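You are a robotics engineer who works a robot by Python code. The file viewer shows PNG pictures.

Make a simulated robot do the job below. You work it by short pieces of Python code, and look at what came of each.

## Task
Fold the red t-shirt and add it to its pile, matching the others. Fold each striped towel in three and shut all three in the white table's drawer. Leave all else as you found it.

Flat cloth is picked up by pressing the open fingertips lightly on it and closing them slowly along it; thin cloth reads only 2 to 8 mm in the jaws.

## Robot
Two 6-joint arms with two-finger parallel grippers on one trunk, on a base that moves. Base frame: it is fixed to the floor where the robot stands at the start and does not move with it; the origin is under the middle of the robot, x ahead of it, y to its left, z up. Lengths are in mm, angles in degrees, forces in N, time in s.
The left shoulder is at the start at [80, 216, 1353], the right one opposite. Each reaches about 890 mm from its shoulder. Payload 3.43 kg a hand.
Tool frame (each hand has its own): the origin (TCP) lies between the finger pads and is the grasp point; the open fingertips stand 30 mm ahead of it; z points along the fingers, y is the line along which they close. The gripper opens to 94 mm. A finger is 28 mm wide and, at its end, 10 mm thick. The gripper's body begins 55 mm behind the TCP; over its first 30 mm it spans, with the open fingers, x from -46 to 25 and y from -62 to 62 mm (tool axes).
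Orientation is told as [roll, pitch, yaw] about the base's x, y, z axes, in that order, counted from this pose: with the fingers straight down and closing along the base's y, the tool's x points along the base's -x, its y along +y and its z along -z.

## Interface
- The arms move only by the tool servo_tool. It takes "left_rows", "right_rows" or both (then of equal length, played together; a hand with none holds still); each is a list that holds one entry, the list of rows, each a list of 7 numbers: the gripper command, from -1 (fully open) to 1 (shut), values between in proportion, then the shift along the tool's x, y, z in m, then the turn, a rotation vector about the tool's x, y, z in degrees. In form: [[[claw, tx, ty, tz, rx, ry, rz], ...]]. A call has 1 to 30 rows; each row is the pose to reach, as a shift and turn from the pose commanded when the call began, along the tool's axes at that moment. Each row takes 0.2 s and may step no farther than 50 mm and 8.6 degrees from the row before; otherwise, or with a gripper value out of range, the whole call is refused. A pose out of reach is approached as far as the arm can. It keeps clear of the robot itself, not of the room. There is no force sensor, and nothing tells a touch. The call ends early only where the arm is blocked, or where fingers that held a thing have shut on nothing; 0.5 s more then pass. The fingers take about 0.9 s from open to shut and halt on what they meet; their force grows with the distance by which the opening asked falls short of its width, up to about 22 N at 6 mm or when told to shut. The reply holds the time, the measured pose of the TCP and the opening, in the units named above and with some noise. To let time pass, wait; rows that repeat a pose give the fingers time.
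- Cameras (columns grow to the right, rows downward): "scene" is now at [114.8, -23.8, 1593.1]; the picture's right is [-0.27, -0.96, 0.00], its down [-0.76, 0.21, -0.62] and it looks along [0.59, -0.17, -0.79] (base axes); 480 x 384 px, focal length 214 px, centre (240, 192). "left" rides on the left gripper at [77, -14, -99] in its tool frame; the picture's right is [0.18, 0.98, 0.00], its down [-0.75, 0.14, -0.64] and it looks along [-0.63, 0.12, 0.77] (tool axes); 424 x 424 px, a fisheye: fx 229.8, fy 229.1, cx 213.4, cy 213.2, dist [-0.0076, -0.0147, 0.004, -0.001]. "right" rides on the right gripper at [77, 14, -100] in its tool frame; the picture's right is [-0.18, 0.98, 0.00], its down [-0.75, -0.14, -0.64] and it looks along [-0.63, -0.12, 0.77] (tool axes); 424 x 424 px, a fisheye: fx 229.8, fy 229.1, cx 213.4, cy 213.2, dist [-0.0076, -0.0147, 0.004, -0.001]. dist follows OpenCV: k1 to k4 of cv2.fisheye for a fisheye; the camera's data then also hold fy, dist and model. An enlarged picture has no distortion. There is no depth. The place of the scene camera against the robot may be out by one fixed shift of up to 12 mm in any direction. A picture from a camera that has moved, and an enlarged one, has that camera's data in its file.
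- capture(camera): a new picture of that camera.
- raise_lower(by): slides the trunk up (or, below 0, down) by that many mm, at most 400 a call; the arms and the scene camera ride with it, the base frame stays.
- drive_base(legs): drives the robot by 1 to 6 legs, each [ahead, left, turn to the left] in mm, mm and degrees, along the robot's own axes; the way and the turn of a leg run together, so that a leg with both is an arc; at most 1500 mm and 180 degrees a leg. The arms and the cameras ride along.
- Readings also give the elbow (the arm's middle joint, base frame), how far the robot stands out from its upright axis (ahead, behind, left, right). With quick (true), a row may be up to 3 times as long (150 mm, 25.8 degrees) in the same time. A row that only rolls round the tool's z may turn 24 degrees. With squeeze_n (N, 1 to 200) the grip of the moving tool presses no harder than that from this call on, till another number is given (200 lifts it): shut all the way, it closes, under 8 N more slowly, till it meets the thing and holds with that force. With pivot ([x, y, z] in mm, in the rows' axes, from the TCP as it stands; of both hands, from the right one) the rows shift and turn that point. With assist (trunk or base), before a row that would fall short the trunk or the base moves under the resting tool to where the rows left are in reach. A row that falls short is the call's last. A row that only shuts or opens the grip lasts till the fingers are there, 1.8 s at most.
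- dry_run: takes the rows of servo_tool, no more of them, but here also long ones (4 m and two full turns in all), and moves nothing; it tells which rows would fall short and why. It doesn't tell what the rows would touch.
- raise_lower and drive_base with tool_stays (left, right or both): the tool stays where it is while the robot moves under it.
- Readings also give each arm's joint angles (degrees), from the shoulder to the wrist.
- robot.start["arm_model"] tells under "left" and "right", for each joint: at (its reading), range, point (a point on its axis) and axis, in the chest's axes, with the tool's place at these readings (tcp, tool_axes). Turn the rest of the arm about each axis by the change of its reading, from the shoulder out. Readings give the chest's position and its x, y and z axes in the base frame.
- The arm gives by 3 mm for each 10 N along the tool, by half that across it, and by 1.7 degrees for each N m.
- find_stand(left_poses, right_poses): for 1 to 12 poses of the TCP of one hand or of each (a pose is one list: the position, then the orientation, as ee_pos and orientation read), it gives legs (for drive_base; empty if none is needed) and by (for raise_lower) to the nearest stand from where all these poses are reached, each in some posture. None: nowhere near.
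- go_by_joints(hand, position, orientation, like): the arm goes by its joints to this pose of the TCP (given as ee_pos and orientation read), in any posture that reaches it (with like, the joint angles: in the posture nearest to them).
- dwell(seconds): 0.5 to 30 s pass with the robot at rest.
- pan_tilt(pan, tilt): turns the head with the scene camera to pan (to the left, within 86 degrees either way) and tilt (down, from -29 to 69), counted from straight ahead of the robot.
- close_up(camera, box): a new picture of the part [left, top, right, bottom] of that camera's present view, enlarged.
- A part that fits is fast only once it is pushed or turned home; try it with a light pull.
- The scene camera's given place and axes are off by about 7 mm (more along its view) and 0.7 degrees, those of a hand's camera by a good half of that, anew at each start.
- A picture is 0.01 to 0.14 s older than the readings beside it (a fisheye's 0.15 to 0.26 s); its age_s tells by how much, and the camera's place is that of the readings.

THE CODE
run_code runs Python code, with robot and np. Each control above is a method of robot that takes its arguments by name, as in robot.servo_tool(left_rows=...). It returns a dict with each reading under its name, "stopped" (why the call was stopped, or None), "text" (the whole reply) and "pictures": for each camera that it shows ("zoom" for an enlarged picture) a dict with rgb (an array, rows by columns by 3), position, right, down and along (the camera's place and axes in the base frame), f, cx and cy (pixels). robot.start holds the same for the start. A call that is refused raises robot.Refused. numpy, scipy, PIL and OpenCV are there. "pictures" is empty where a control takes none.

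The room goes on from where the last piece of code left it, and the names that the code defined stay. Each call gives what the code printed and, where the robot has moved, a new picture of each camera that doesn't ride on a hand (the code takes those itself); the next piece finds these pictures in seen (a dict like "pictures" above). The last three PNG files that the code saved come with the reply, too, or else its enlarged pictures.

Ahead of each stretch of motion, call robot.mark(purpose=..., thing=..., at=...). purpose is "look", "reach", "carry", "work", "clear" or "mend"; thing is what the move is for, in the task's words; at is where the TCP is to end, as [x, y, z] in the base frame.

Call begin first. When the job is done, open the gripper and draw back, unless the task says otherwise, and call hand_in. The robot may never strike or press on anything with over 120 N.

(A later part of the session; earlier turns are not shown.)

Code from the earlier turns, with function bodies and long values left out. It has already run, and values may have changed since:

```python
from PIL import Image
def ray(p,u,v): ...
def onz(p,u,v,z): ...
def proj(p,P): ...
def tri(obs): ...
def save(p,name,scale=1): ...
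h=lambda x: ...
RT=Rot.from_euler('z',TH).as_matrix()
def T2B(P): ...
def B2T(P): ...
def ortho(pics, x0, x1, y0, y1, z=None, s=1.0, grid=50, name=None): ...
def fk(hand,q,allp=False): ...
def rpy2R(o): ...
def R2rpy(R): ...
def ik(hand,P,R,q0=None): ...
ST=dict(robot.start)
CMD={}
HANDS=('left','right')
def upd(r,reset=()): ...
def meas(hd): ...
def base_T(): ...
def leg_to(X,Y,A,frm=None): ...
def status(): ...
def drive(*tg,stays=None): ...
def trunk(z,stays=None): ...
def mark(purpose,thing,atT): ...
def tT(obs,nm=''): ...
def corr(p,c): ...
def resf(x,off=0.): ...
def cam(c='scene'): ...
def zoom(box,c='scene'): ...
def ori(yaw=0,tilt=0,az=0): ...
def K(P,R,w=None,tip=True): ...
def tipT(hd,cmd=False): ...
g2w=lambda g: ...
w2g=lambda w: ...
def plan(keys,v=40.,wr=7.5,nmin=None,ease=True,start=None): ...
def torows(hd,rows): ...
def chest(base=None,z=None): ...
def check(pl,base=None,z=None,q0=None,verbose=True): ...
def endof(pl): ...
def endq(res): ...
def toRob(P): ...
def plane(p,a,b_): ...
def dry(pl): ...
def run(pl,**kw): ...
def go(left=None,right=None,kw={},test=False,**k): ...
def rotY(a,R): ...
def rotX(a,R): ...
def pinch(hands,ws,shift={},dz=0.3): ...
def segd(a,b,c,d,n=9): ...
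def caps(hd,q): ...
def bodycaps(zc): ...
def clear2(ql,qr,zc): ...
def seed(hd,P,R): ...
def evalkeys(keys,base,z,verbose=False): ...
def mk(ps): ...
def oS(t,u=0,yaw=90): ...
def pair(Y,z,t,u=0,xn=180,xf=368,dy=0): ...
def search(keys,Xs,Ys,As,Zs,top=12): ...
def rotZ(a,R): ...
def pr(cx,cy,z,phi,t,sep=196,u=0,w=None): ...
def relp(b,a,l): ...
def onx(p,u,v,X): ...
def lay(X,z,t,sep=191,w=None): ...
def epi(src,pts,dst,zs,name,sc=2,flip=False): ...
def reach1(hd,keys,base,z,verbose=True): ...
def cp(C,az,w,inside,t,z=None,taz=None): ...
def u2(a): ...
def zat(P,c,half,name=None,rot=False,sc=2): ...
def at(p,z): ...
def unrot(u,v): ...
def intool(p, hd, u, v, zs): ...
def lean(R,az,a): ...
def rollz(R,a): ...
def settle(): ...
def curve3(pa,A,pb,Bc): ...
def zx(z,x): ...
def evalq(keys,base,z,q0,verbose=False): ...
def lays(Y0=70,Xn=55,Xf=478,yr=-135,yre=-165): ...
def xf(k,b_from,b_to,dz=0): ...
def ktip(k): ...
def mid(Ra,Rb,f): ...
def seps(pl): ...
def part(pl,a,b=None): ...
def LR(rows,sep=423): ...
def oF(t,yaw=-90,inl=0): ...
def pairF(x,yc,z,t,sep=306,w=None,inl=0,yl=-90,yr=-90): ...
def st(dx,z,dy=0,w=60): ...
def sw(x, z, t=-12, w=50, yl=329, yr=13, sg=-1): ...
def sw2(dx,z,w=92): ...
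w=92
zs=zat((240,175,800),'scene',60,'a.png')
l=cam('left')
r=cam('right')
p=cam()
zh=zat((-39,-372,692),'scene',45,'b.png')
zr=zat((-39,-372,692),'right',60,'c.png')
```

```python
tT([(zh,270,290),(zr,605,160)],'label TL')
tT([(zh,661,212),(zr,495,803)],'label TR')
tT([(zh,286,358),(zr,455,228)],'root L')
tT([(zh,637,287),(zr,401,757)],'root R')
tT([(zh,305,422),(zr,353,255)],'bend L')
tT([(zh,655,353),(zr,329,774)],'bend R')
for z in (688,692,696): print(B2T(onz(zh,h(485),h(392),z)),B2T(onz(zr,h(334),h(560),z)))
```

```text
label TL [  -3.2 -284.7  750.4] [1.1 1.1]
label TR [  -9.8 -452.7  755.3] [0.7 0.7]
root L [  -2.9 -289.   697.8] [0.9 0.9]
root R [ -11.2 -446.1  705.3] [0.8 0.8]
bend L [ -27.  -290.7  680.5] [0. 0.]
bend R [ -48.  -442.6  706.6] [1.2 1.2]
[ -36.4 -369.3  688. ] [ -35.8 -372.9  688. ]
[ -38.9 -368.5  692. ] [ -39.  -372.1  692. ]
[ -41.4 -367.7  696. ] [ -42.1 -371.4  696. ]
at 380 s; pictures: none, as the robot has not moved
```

```python
RH=oF(55);zt=RT.T@RH[:,2]
bar=np.array([-39,-371,692.])
go(right=[K((-160,-380,790),oF(42),40),K(bar+zt*(14-50),RH,38)],v=[42,32])
zr2=zat(bar,'right',100,'a.png')
status()
for z in (686,689,692,695,698): print(proj(zr2,T2B([-39-(z-692)*.7,-371,z]))*2, proj(zr2,T2B([-39-(z-692)*.7,-330,z]))*2)
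```

```text
t 382.0 base [-678.3 -182.3    0.8] chest z 1300.2 stopped None
left [-263.7   77.1  896.3] cmd [-263.2   77.1  896.8] zaxis [0.34, 0.01, -0.94] open 39.2 q [   7.1   -7.3    0.   132.5    2.1 -105.2  -95.2]
right [ -93.4 -371.   729.8] cmd [ -93.1 -371.   729.9] zaxis [0.82, -0.0, -0.58] open 38.1 q [ -3.2  -1.5   0.   82.1  -8.1 -26.1  99.9]
[[421.1 489. ]] [[385.9 315.9]]
[[425.8 494.1]] [[390.9 318.9]]
[[430.8 499.5]] [[396.  321.9]]
[[435.8 505. ]] [[401.3 325.1]]
[[441.1 510.7]] [[406.8 328.5]]
at 382 s; pictures: scene, a.png
```

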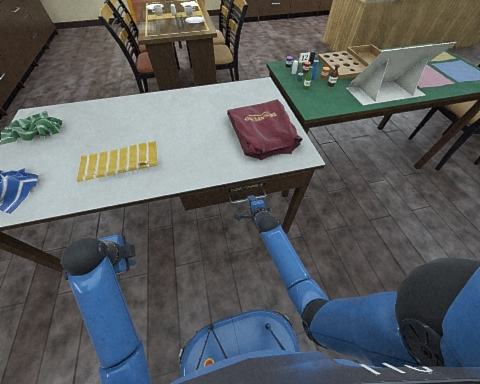

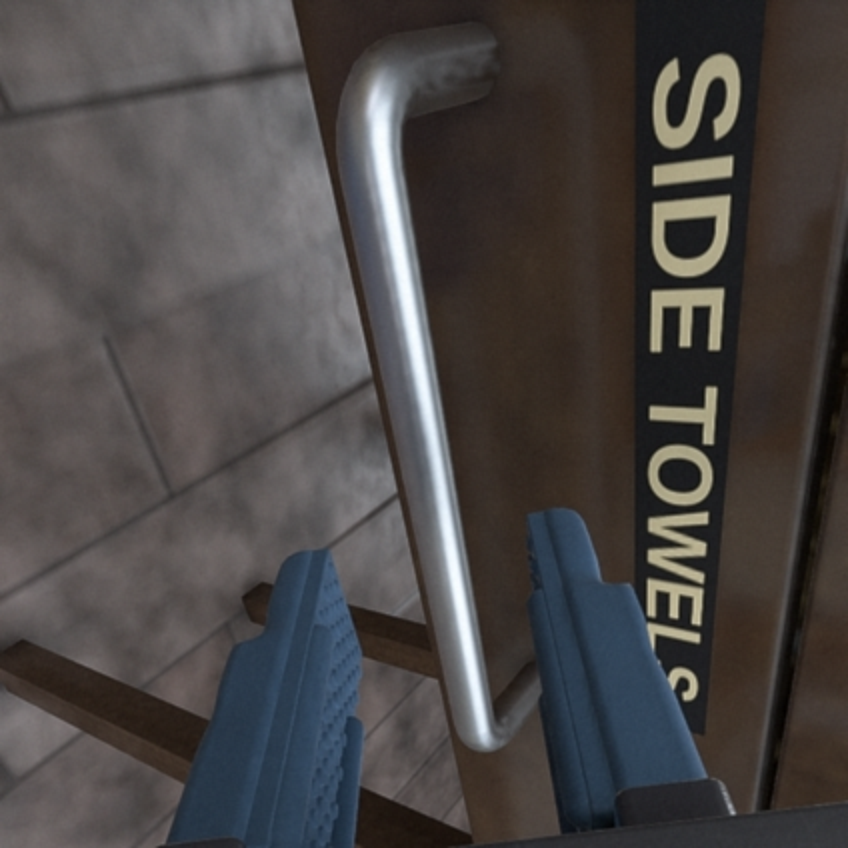

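```python
g0=bar+zt*16
go(right=[K(g0,RH,36)],v=20,ease=False)
pinch(['right'],[0,0]);status()
mark('work',"white table's drawer",g0-zt*30+[-240,0,0])
if ST['right_opening']>7:
    go(right=[K(g0+[-30,0,0],RH),K(g0+[-200,0,0],RH)],v=[15,30])
status()
p=cam();save(p,'a.png',2)
zd=zat((-100,-372,700),'scene',100,'b.png')
```

```text
t 384.7 base [-678.3 -182.3    0.8] chest z 1300.1 stopped None
left [-263.5   77.1  896.2] cmd [-263.2   77.1  896.8] zaxis [0.34, 0.01, -0.94] open 39.2 q [   7.1   -7.3    0.   132.5    2.1 -105.2  -95.2]
right [ -50.6 -370.6  700.2] cmd [ -50.5 -371.   700.3] zaxis [0.82, -0.0, -0.58] open 11.8 q [ -2.8   7.4   0.   65.8 -10.2 -18.6 102.2]
t 387.0 base [-678.3 -182.2    0.8] chest z 1300.3 stopped None
left [-263.6   78.4  895.9] cmd [-263.2   77.1  896.8] zaxis [0.34, 0.01, -0.94] open 39.2 q [   7.1   -7.3    0.   132.5    2.1 -105.2  -95.2]
right [-251.1 -367.   700.4] cmd [-250.5 -371.   700. ] zaxis [0.82, 0.0, -0.57] open 11.8 q [ -7.7 -23.7   0.   95.3 -23.  -18.4 117.4]
at 387 s; pictures: scene, a.png, b.png
```

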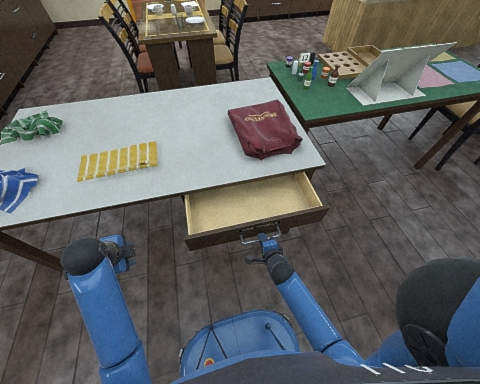

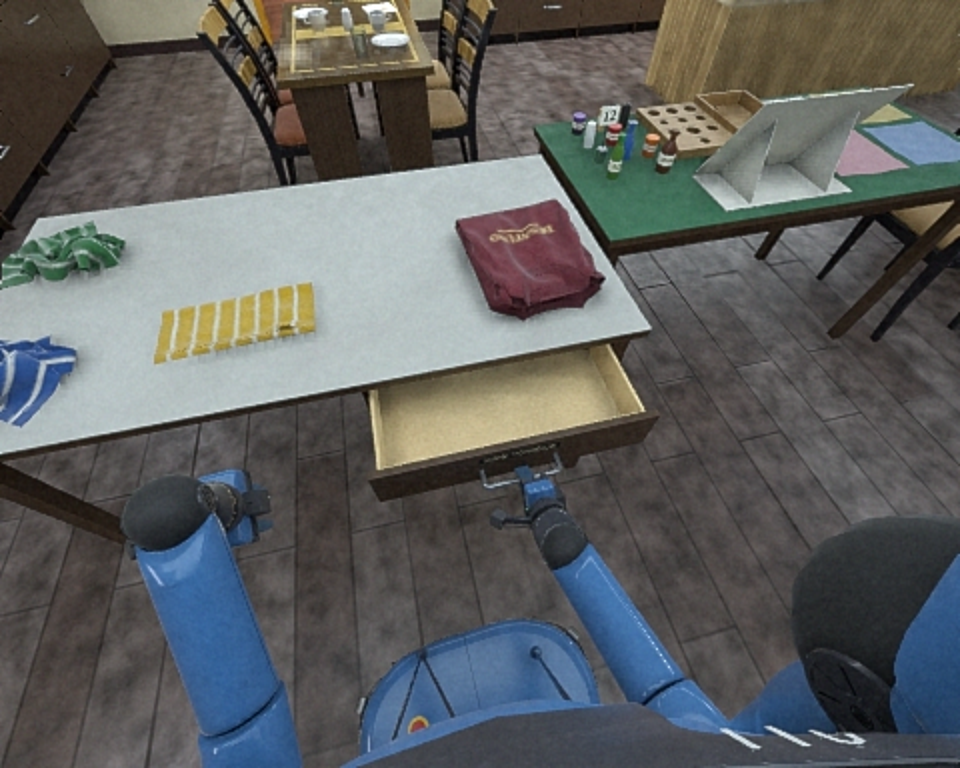

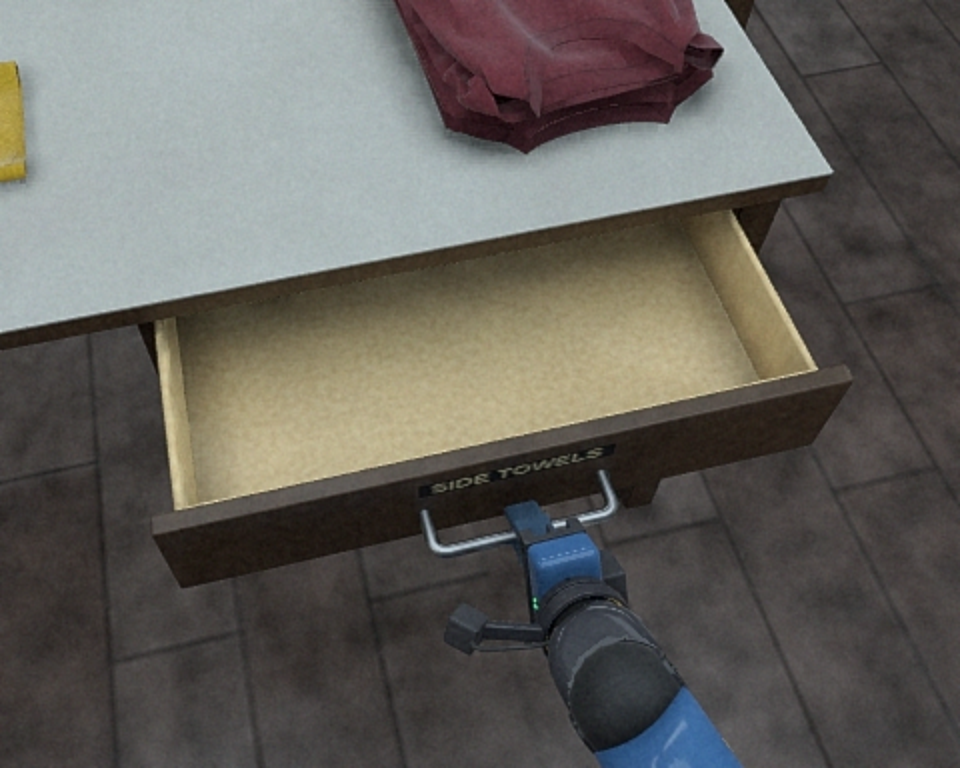

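```python
def hk(d,t=55,w=None):
    R=oF(t);return K(bar+[-d,0.019*d,0]+(RT.T@R[:,2])*16,R,w)
for d,t in [(300,46),(340,40),(380,34)]:
    print(d,dry(plan({'right':[hk(d,t)]},v=20))[:200])
zr=zat((150,-372,670),'right',90,'a.png')
l=cam('left');save(l,'b.png',2)
```

```text
300 every row is in reach
340 every row is in reach
380 every row is in reach
at 387 s; pictures: scene, a.png, b.png
```

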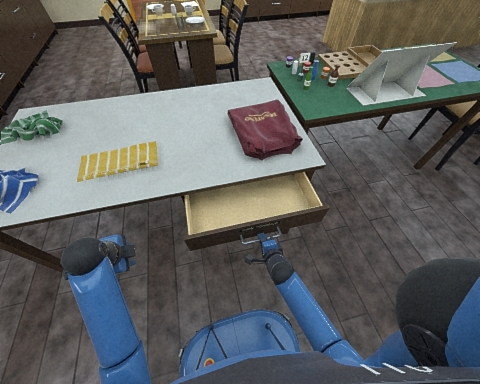

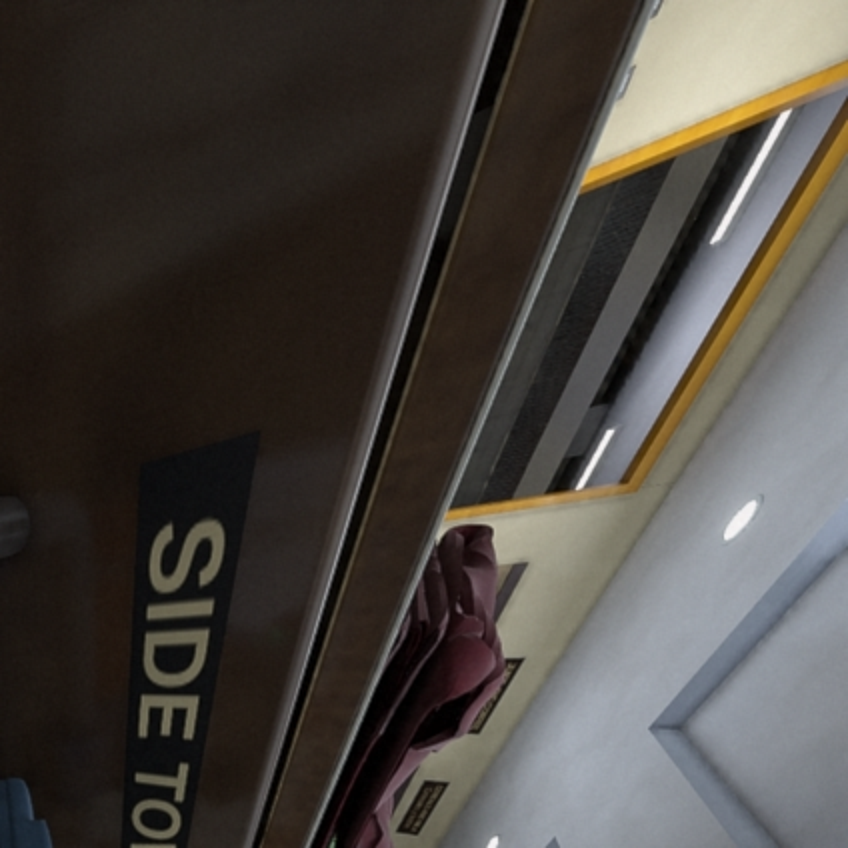

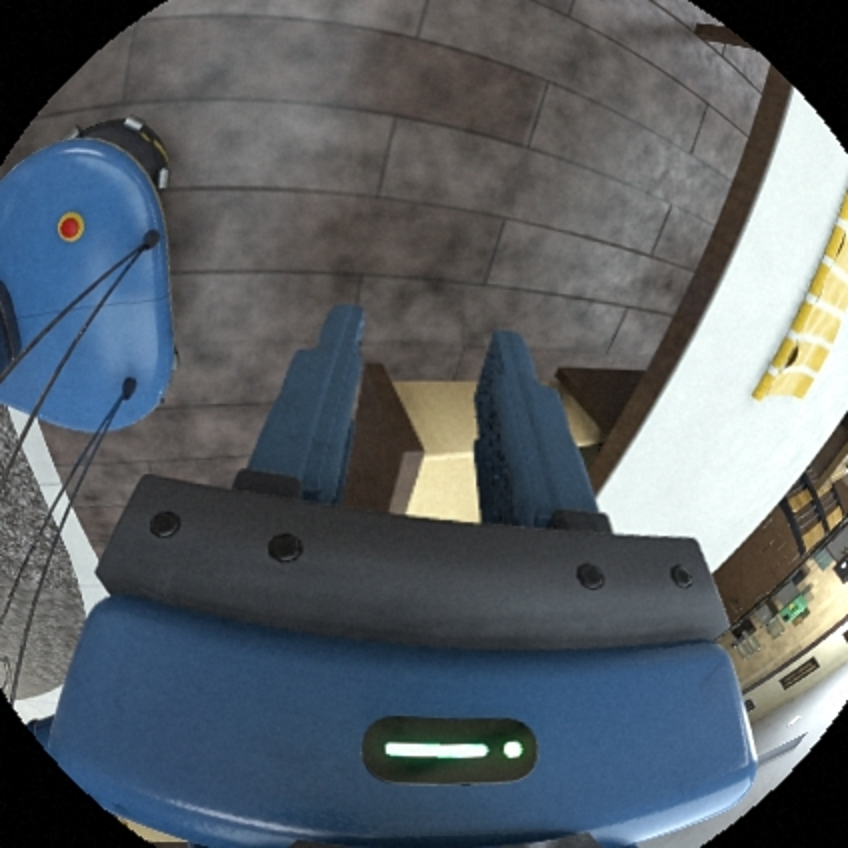

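```python
d=200
def tl(d): return float(np.interp(d,[200,300,380],[55,48,38]))
while d<375:
    d+=22
    k=hk(d,tl(d));ok=run({'right':[(k[0],k[1],1.0)]})
    err=tipT('right')-tipT('right',True);print(d,err,ST['right_opening'],ok)
    if not ok or err[0]>3.0 or abs(ST['right_opening']-11.8)>1.5: break
p=cam();save(p,'a.png',2)
zd=zat((-130,-372,700),'scene',110,'b.png')
```

```text
222 [-1.2  0.2  0.3] 11.8 True
244 [-1.3  0.2  0.3] 11.8 True
266 [-1.1  0.2  0.4] 11.8 True
288 [-1.3  0.2  0.3] 11.8 True
310 [-1.3  0.2  0.4] 11.8 True
332 [-1.3  0.   0.3] 11.8 True
354 [-0.8  0.1  0.3] 11.8 True
376 [-1.2 -0.   0.3] 11.8 True
at 392 s; pictures: scene, a.png, b.png
```

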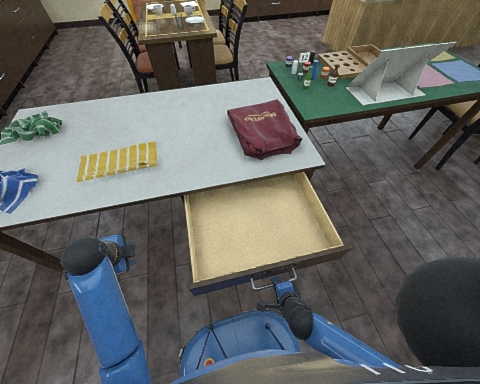

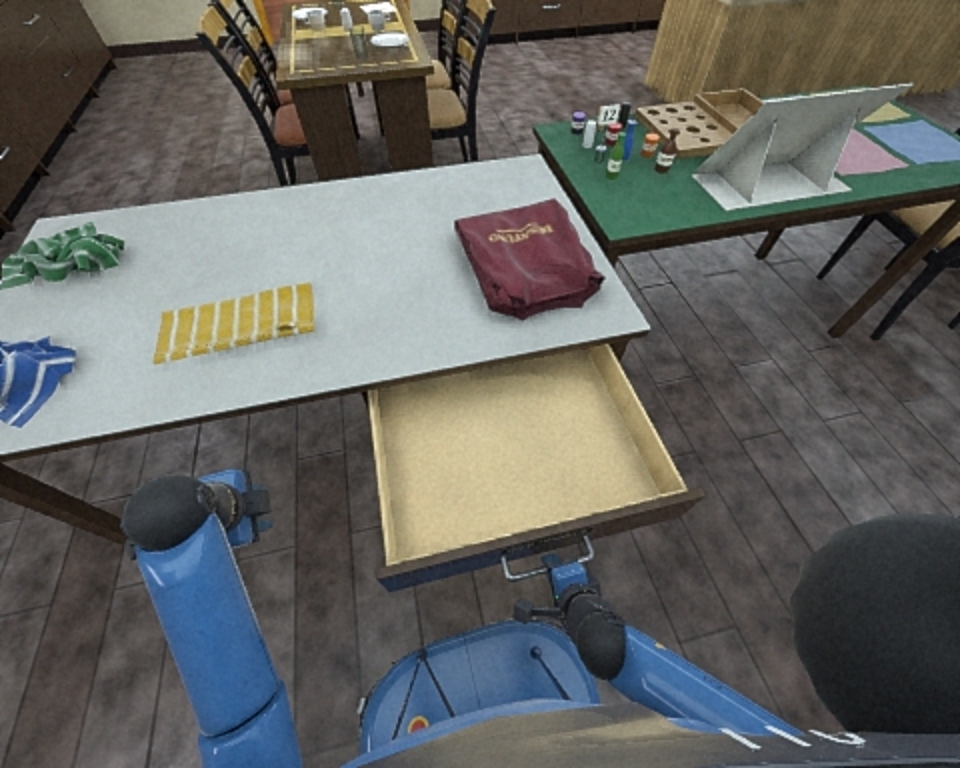

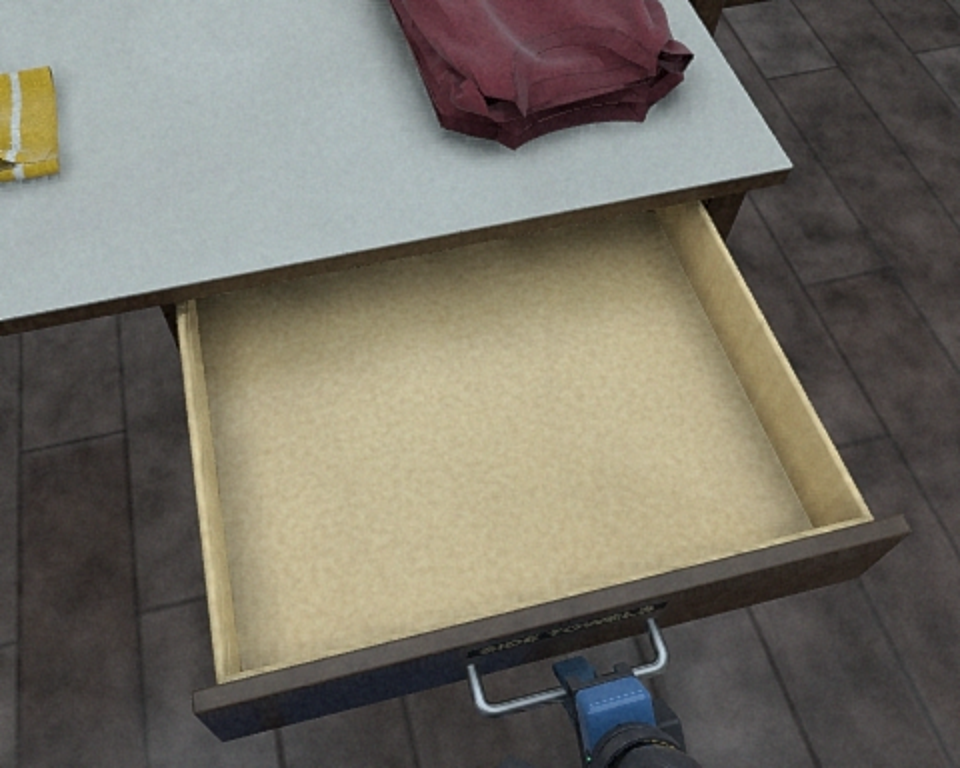

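```python
DOUT=d;zd0=zd
R=CMD['right'][1];zt=RT.T@R[:,2];t0=tipT('right',True)
mark('clear',"white table's drawer",(-270,-370,910))
kr=[K(t0,R,36),K(t0-zt*45,R,36),K((-440,-372,810),lean(ori(-60),0,25),44),K((-270,-370,880),ori(0,14,0),50)]
b=base_T()
kl=[K(tipT('left',True),CMD['left'][1],42),K((-255,70,872),lean(ori(-70),0,18),44),K((-260,40,876),lean(ori(-40),0,16),48),K((-270,0,880),ori(0,14,0),50)]
pl=go(left=kl,right=kr,v=[20,22,42,42],nmin=[2,1,1,1],test=True,wr=8.2,ease=False)
```

```text
right hand would fall short: row 10, 11, 12, 13, 14 (row 10: joint 3 at its end (1 is at the shoulder); short by 9.0 mm and 4.0 degrees; another posture of the arm reaches the last pose; with assist the robot looks for a place from which the rows are in reach)
left 16 rows, max err 0.5 bad [] qmin [  -8.4   -7.3  132.3   -1.9 -115.   -95.3] qmax [   7.1   -4.6  133.7    2.3 -105.2    6.2] maxstep 9
right 16 rows, max err 13.5 bad [9, 10, 11, 12] qmin [ -60.8  -53.   112.6  -40.8 -115.     4.8] qmax [ -4.5  -6.1 147.   -0.7 -41.1 170.7] maxstep 27
at 392 s; pictures: scene
```

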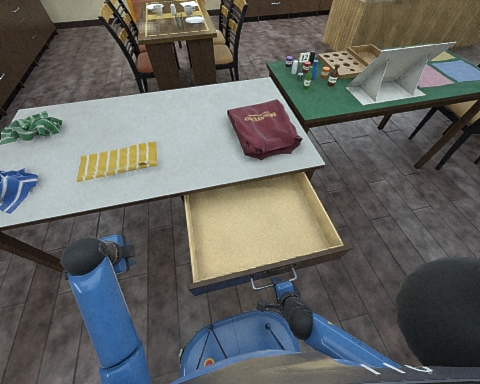

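```python
kr=[K(t0,R,36),K(t0+[-20,0,32],oF(24),36),K((-412,-368,795),lean(ori(-75),0,13),42),K((-265,-370,860),ori(-5,12,0),50)]
kl=[K(tipT('left',True),CMD['left'][1],42),K((-255,72,868),lean(ori(-75),0,18),44),K((-260,50,864),lean(ori(-55),0,16),48),K((-265,0,860),ori(0,12,0),50)]
go(left=kl,right=kr,v=[20,20,42,42],nmin=[2,1,1,1],wr=8.2,ease=False)
trunk(1355)
mark('reach','yellow striped towel',(245,170,835))
drive((-640,150,0),(-205,170,0))
upd(robot.pan_tilt(pan=0,tilt=62))
status()
zs=zat((240,175,800),'scene',75,'a.png')
ortho([zs],120,380,-40,380,z=806,s=2,name='b.png')
```

```text
t 405.5 base [-199.2  166.7    0.6] chest z 1354.9 stopped None
left [210.  344.1 943.4] cmd [209.4 344.2 943.6] zaxis [0.2, -0.0, -0.98] open 50.2 q [  -8.1   -4.1    0.   129.4   -1.5 -113.6    6.1]
right [206.3 -25.1 944.1] cmd [205.7 -25.  944.4] zaxis [0.2, 0.0, -0.98] open 49.9 q [  -4.2   -5.6    0.   131.1   -1.  -113.8    9.9]
at 406 s; pictures: scene, a.png, b.png
```

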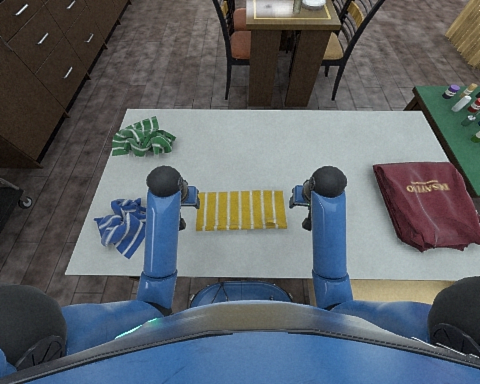

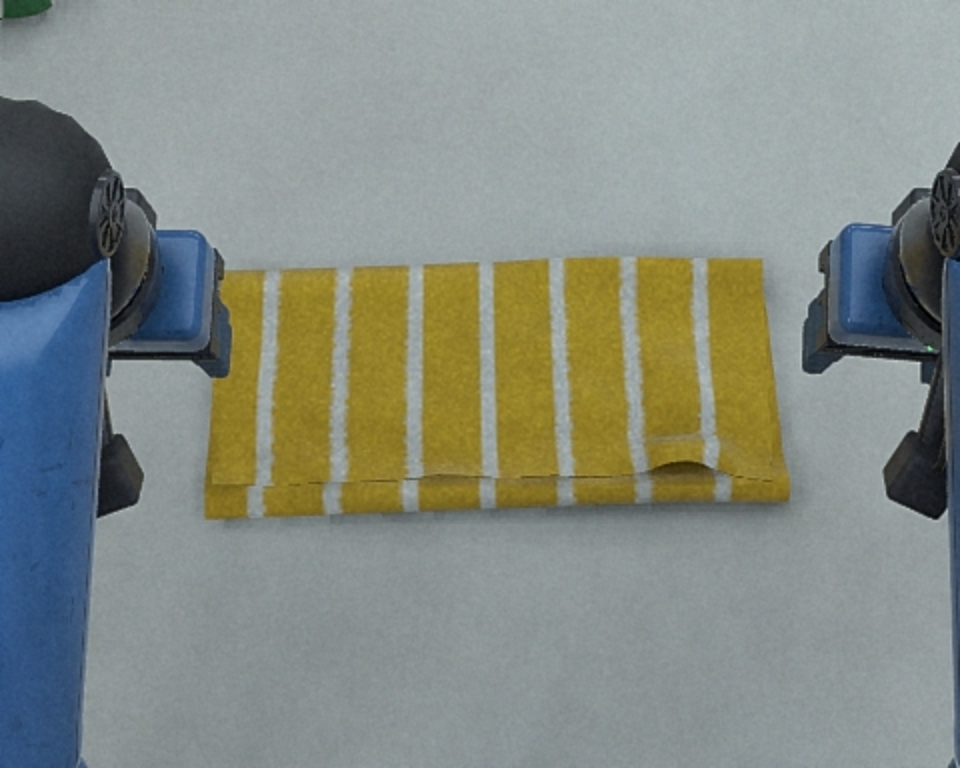

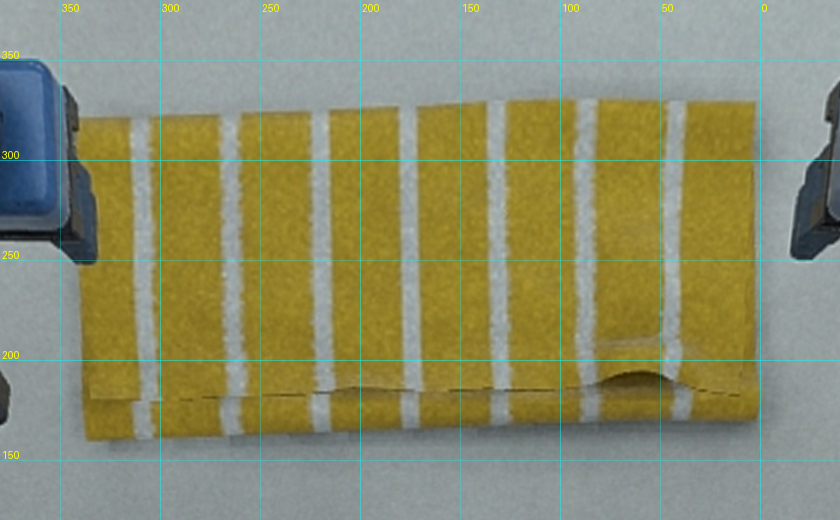

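```python
w=44
RL=ori(1);RR=ori(0)
pL=np.array([241,339-6-w/2,0]);pR=np.array([250,5+6+w/2,0])
mark('reach','yellow striped towel',(245,170,833))
go(left=[K(at(pL,830),RL,w)],right=[K(at(pR,830),RR,w)],v=35)
l=cam('left');r=cam('right')
a=ortho([l],190,290,270,370,z=805,s=4,grid=10);b=ortho([r],200,300,-30,70,z=805,s=4,grid=10)
Image.fromarray(np.hstack([a,b])).save('c.png')
```

```text
at 408 s; pictures: scene, c.png
```

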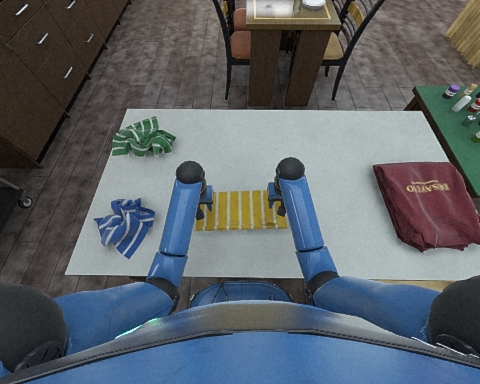

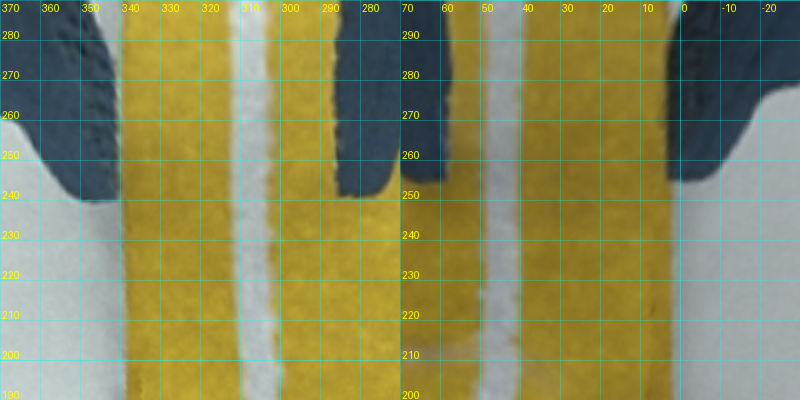

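```python
go(left=[K(at(pL,811),RL,w),K(at(pL,801.5),RL,w)],right=[K(at(pR,811),RR,w),K(at(pR,801.5),RR,w)],v=[18,8],ease=False)
print(tipT('left'),tipT('right'))
pinch(HANDS,[40,35,30,25,20,15,10,5,0,0],shift={'left':[0,-18,0.3],'right':[0,18,0.3]})
status()
zl=zat(tipT('left'),'left',90,'a.png',rot=True);zr=zat(tipT('right'),'right',90,'b.png',rot=True)
zs=zat((240,175,800),'scene',75,'c.png')
```

```text
[242.1 311.8 803.5] [251.6  33.2 803.3]
t 410.8 base [-199.2  166.7    0.6] chest z 1354.9 stopped None
left [242.3 294.2 833.8] cmd [241.  293.  832.1] zaxis [0.0, 0.01, -1.0] open 4.5 q [ -14.5    3.1    0.   101.3   -0.4 -104.4   14.8]
right [251.4  50.8 833.6] cmd [250.   51.  832.1] zaxis [-0.0, -0.0, -1.0] open 2.9 q [ -14.7    4.4    0.    99.7   -0.2 -104.4   15.2]
at 411 s; pictures: scene, a.png, b.png, c.png
```

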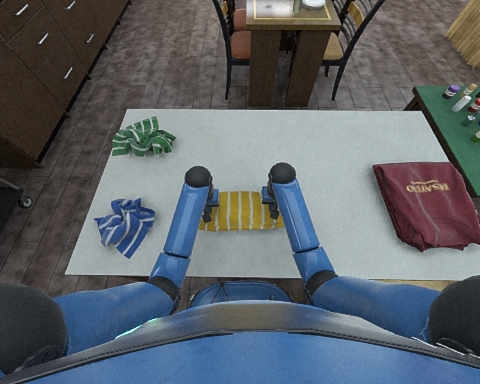

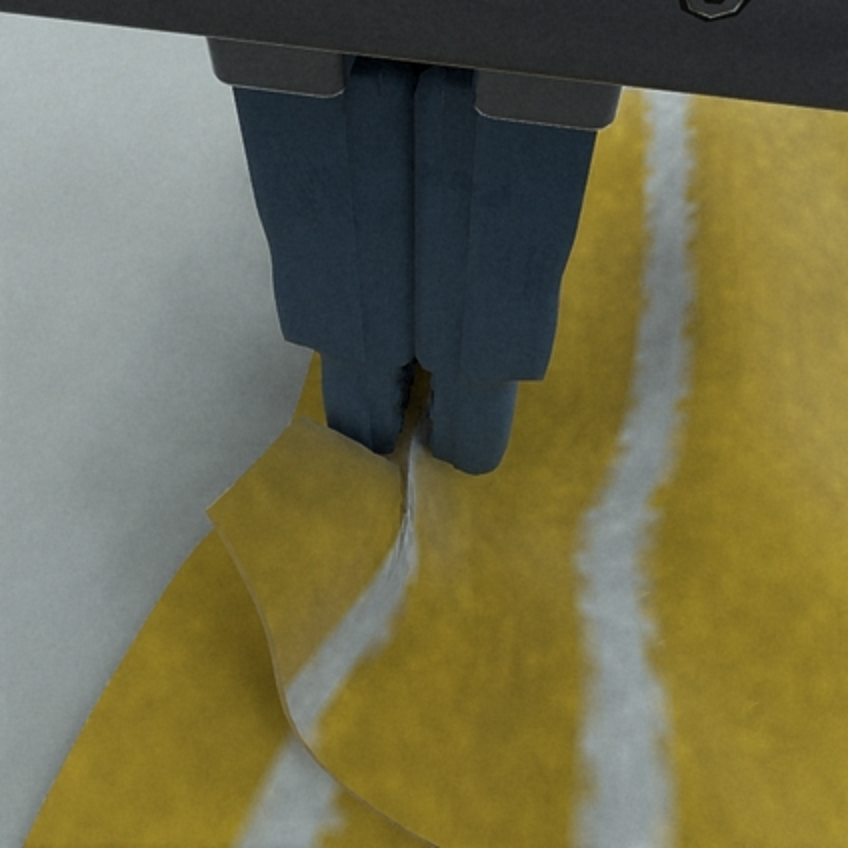

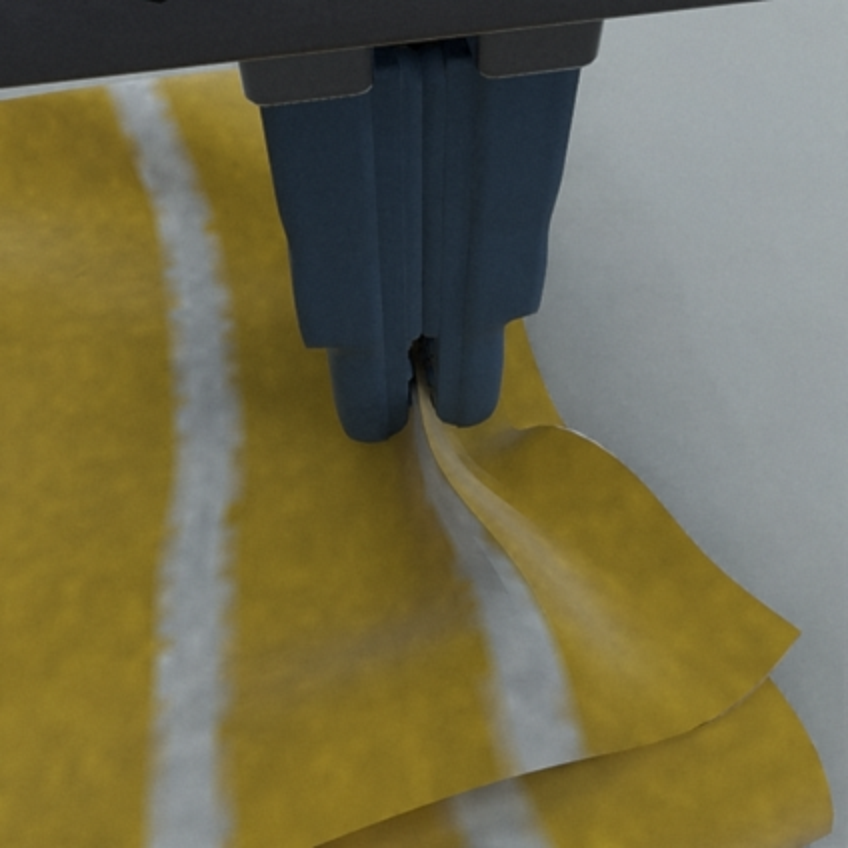

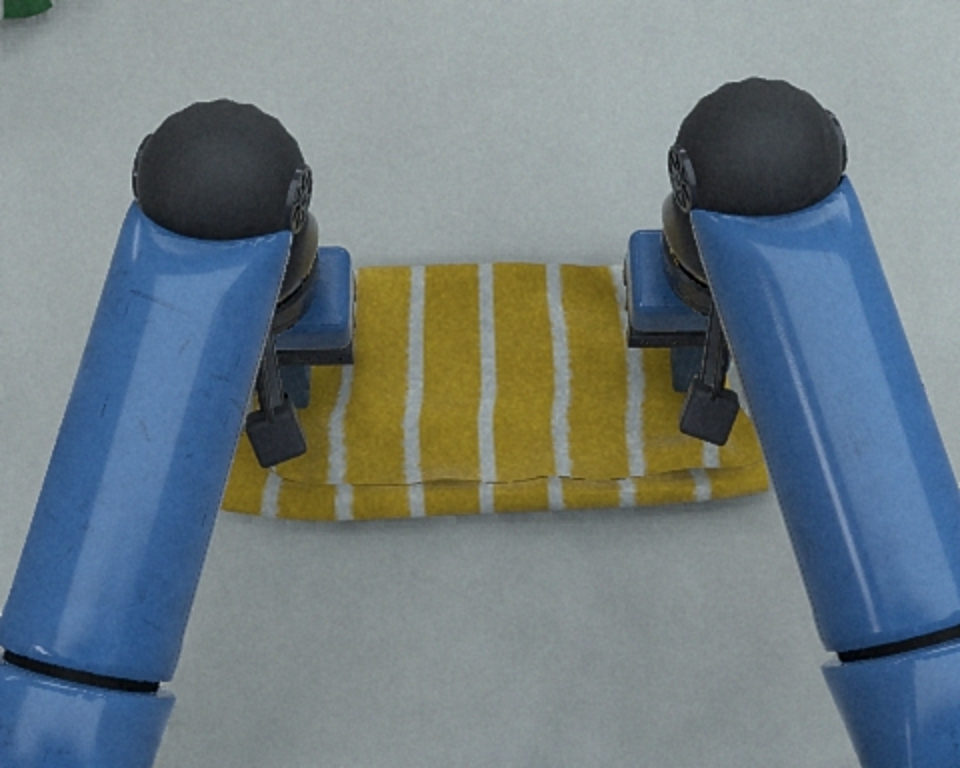

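```python
mark('carry','yellow striped towel',(246,171,885))
go(left=[K((243,295,852),ori(1,3,0))],right=[K((250,49,852),ori(0,3,0))],v=16)
status()
l=cam('left');r=cam('right');save(np.rot90(l['rgb'],2),'a.png',2);save(np.rot90(r['rgb'],2),'b.png',2)
zs=zat((240,175,820),'scene',75,'c.png')
```

```text
t 413.3 base [-199.2  166.7    0.6] chest z 1354.9 stopped None
left [242.2 295.1 881.2] cmd [241.4 295.  882. ] zaxis [0.05, -0.0, -1.0] open 2.6 q [ -14.4    3.2    0.   109.9   -0.6 -110.6   14.7]
right [250.1  49.6 881.5] cmd [248.4  49.  882. ] zaxis [0.05, 0.0, -1.0] open 2.9 q [ -14.8    4.     0.   109.    -0.8 -110.3   15.1]
at 413 s; pictures: scene, a.png, b.png, c.png
```

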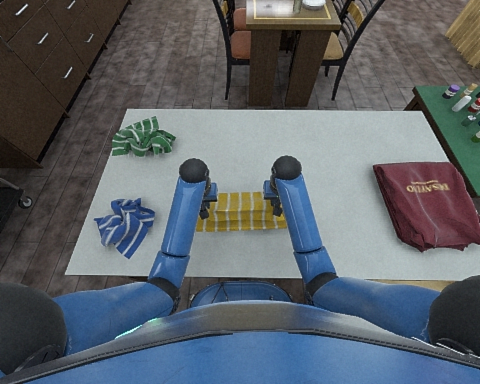

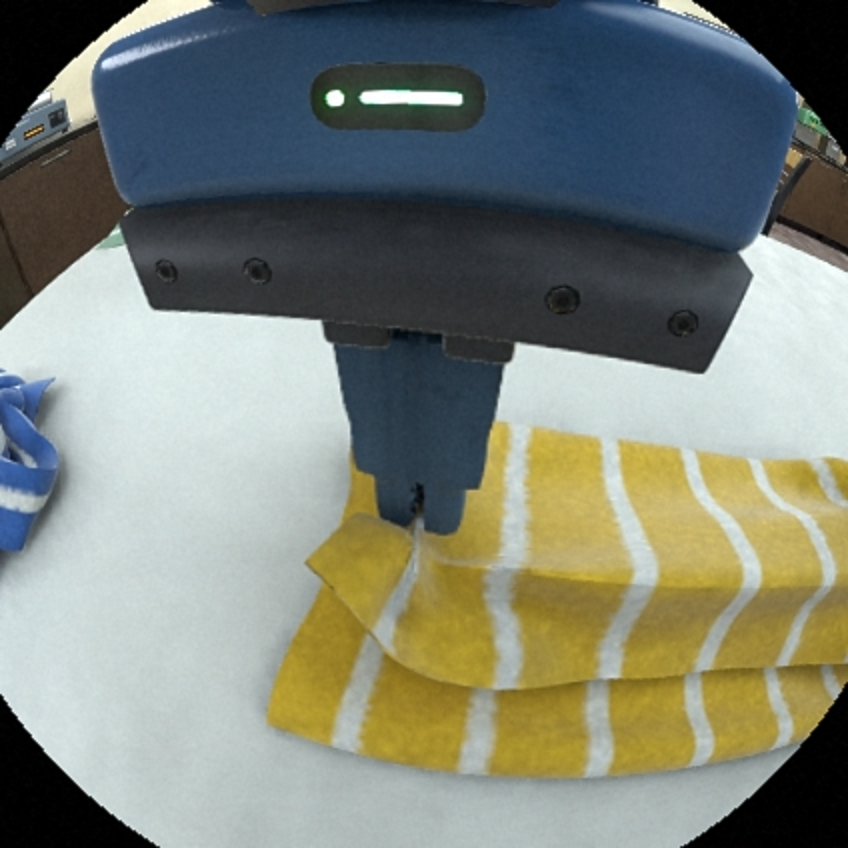

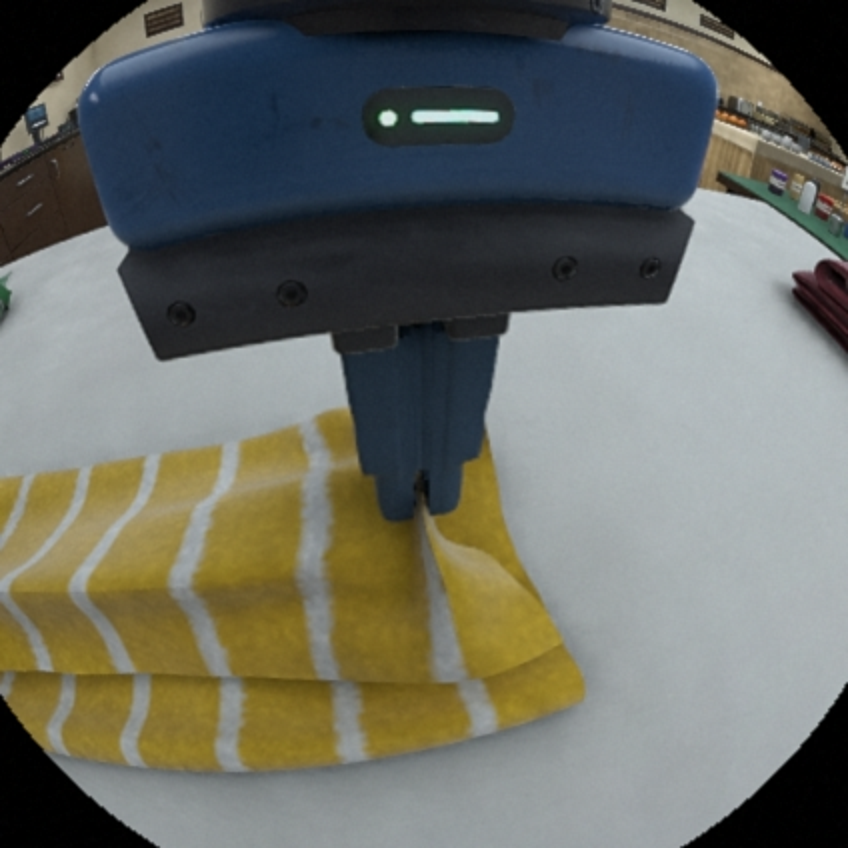

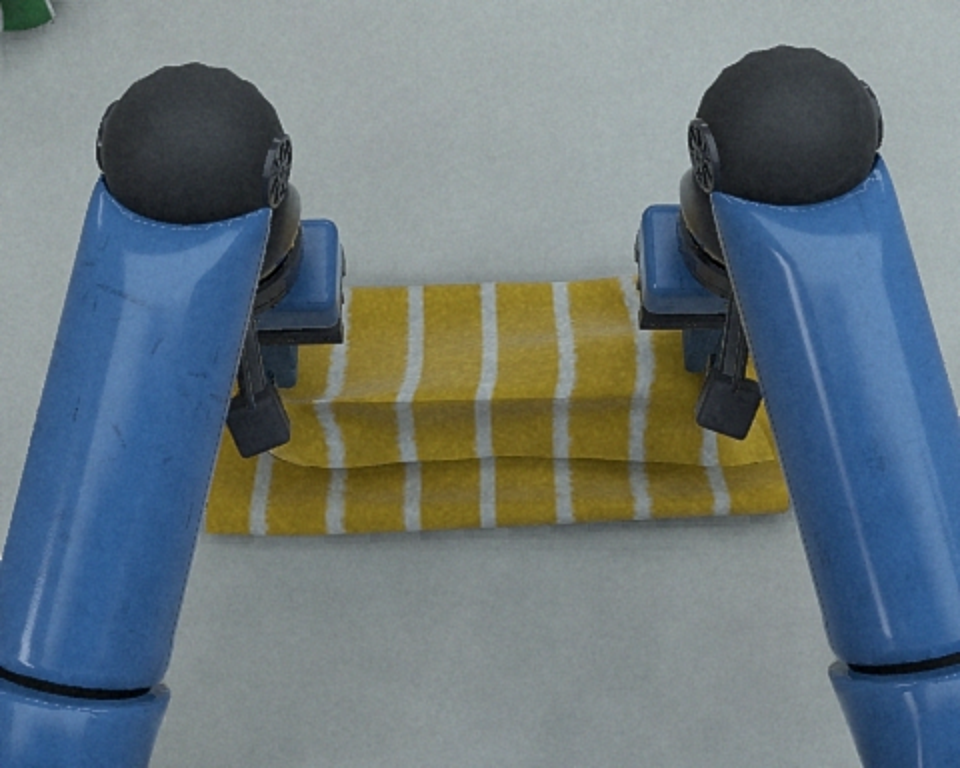

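```python
mark('mend','yellow striped towel',(246,171,835))
go(left=[K((243,294,825),RL),K((242,293,806),RL)],right=[K((251,50,825),RR),K((251,51,806),RR)],v=14,ease=False)
rows={hd:[] for hd in HANDS}
for ww in (10,20,30,40,46,46):
    f=ww/44
    for hd,(x,y,s,R) in {'left':(242,293,1,RL),'right':(251,51,-1,RR)}.items():
        k=K((x,y+s*20*f,805),R,ww);rows[hd].append((k[0],k[1],w2g(ww)))
run(rows)
go(left=[K((238,316,835),RL,46),K((200,322,862),ori(-45,4,0),66)],right=[K((247,28,835),RR,46),K((205,22,862),ori(45,4,0),66)],v=[18,30],wr=8.2,ease=False)
zs=zat((240,175,800),'scene',75,'a.png')
ortho([zs],120,380,-40,380,z=806,s=2,name='b.png')
l=cam('left');save(np.rot90(l['rgb'],2),'c.png',2)
```

```text
at 418 s; pictures: scene, a.png, b.png, c.png
```

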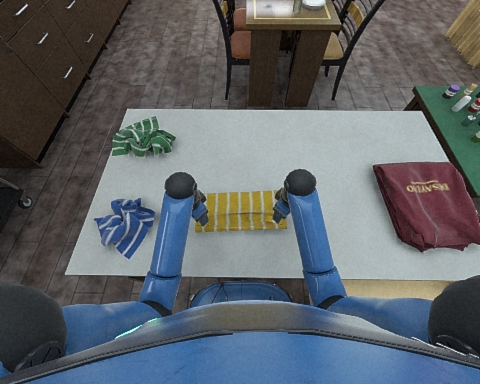

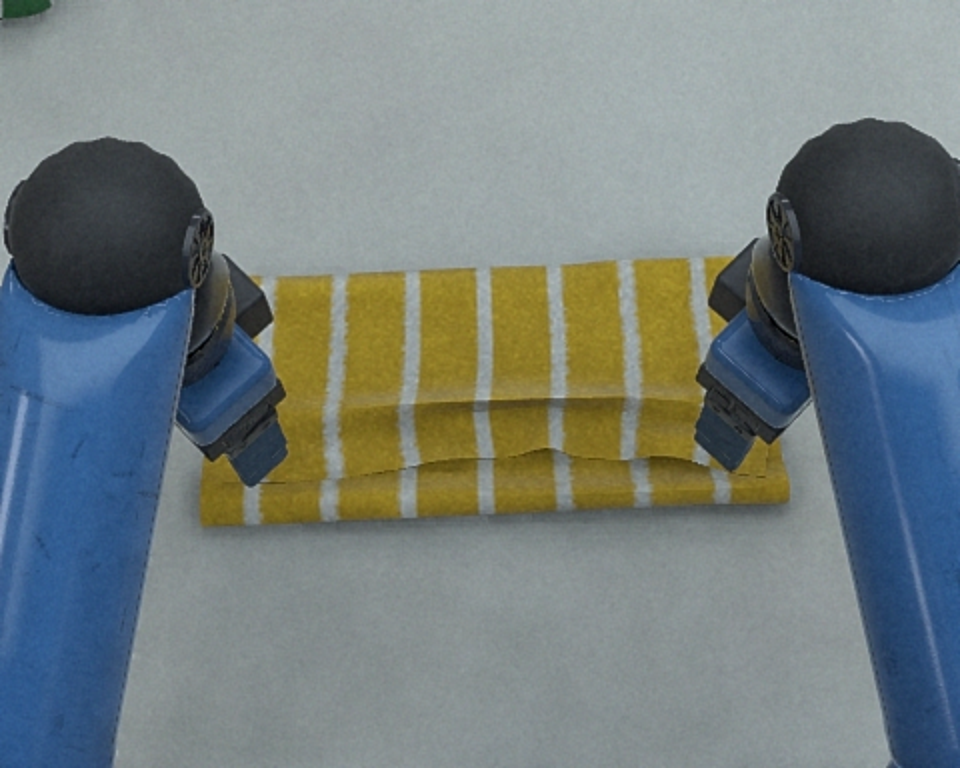

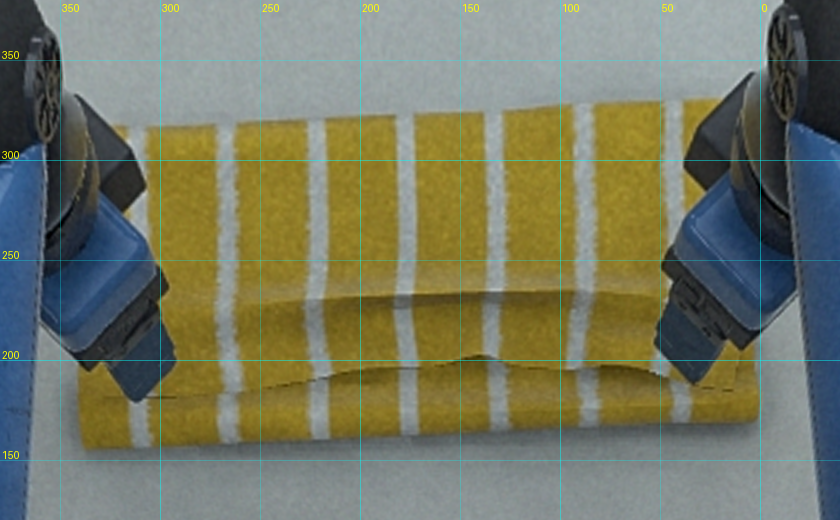

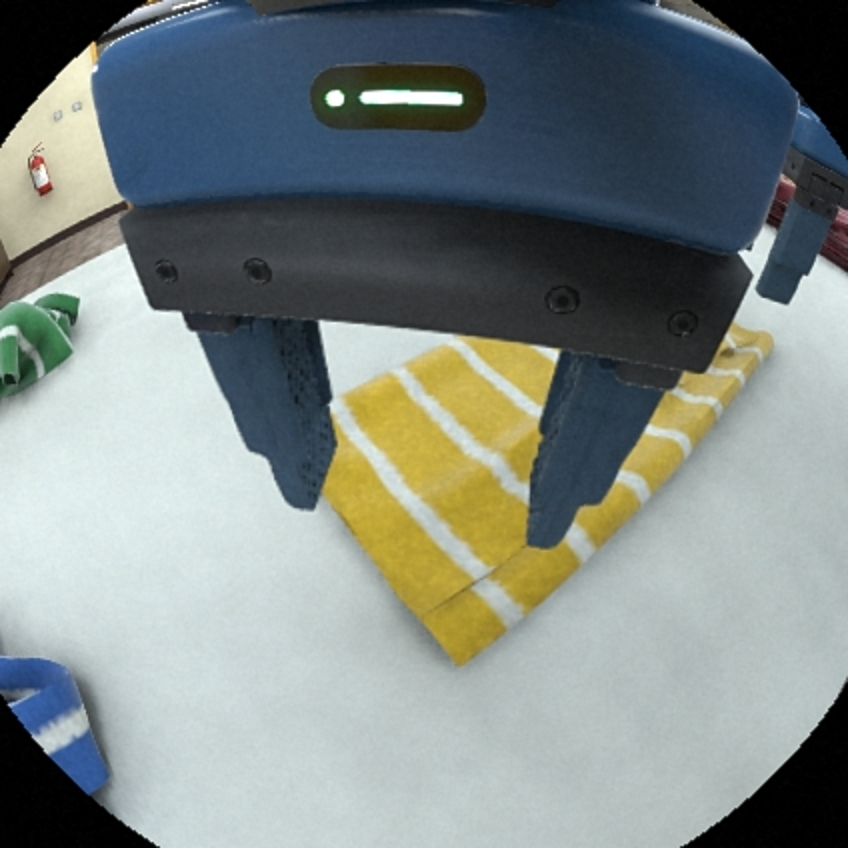

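```python
w=68
RL=ori(-88);RR=ori(91)
pL=np.array([157-5+w/2,319,0]);pR=np.array([169-5+w/2,24,0])
go(left=[K(at(pL,828),RL,w),K(at(pL,810),RL,w),K(at(pL,801),RL,w)],right=[K(at(pR,828),RR,w),K(at(pR,810),RR,w),K(at(pR,801),RR,w)],v=[25,16,8],wr=8.2,ease=False)
print(tipT('left'),tipT('right'))
zl=zat(tipT('left'),'left',90,'c.png',rot=True)
pinch(HANDS,[62,56,50,44,38,32,26,20,14,8,0,0],shift={'left':[28,0,0.3],'right':[28,0,0.3]})
status()
zl=zat(tipT('left'),'left',90,'a.png',rot=True);zr=zat(tipT('right'),'right',90,'b.png',rot=True)
```

```text
[186.1 319.8 803.4] [199.4  24.1 803.1]
t 423.0 base [-199.2  166.7    0.6] chest z 1354.9 stopped None
left [213.4 319.  833.7] cmd [214.  319.  831.6] zaxis [0.0, 0.0, -1.0] open 6.2 q [ -11.4   -2.     0.   107.    -0.1 -105.   -77.5]
right [226.8  24.3 833.4] cmd [226.   24.  831.6] zaxis [-0.0, -0.0, -1.0] open 7.8 q [ -11.4   -0.2    0.   105.     0.  -105.   -79. ]
at 423 s; pictures: scene, c.png, a.png, b.png
```

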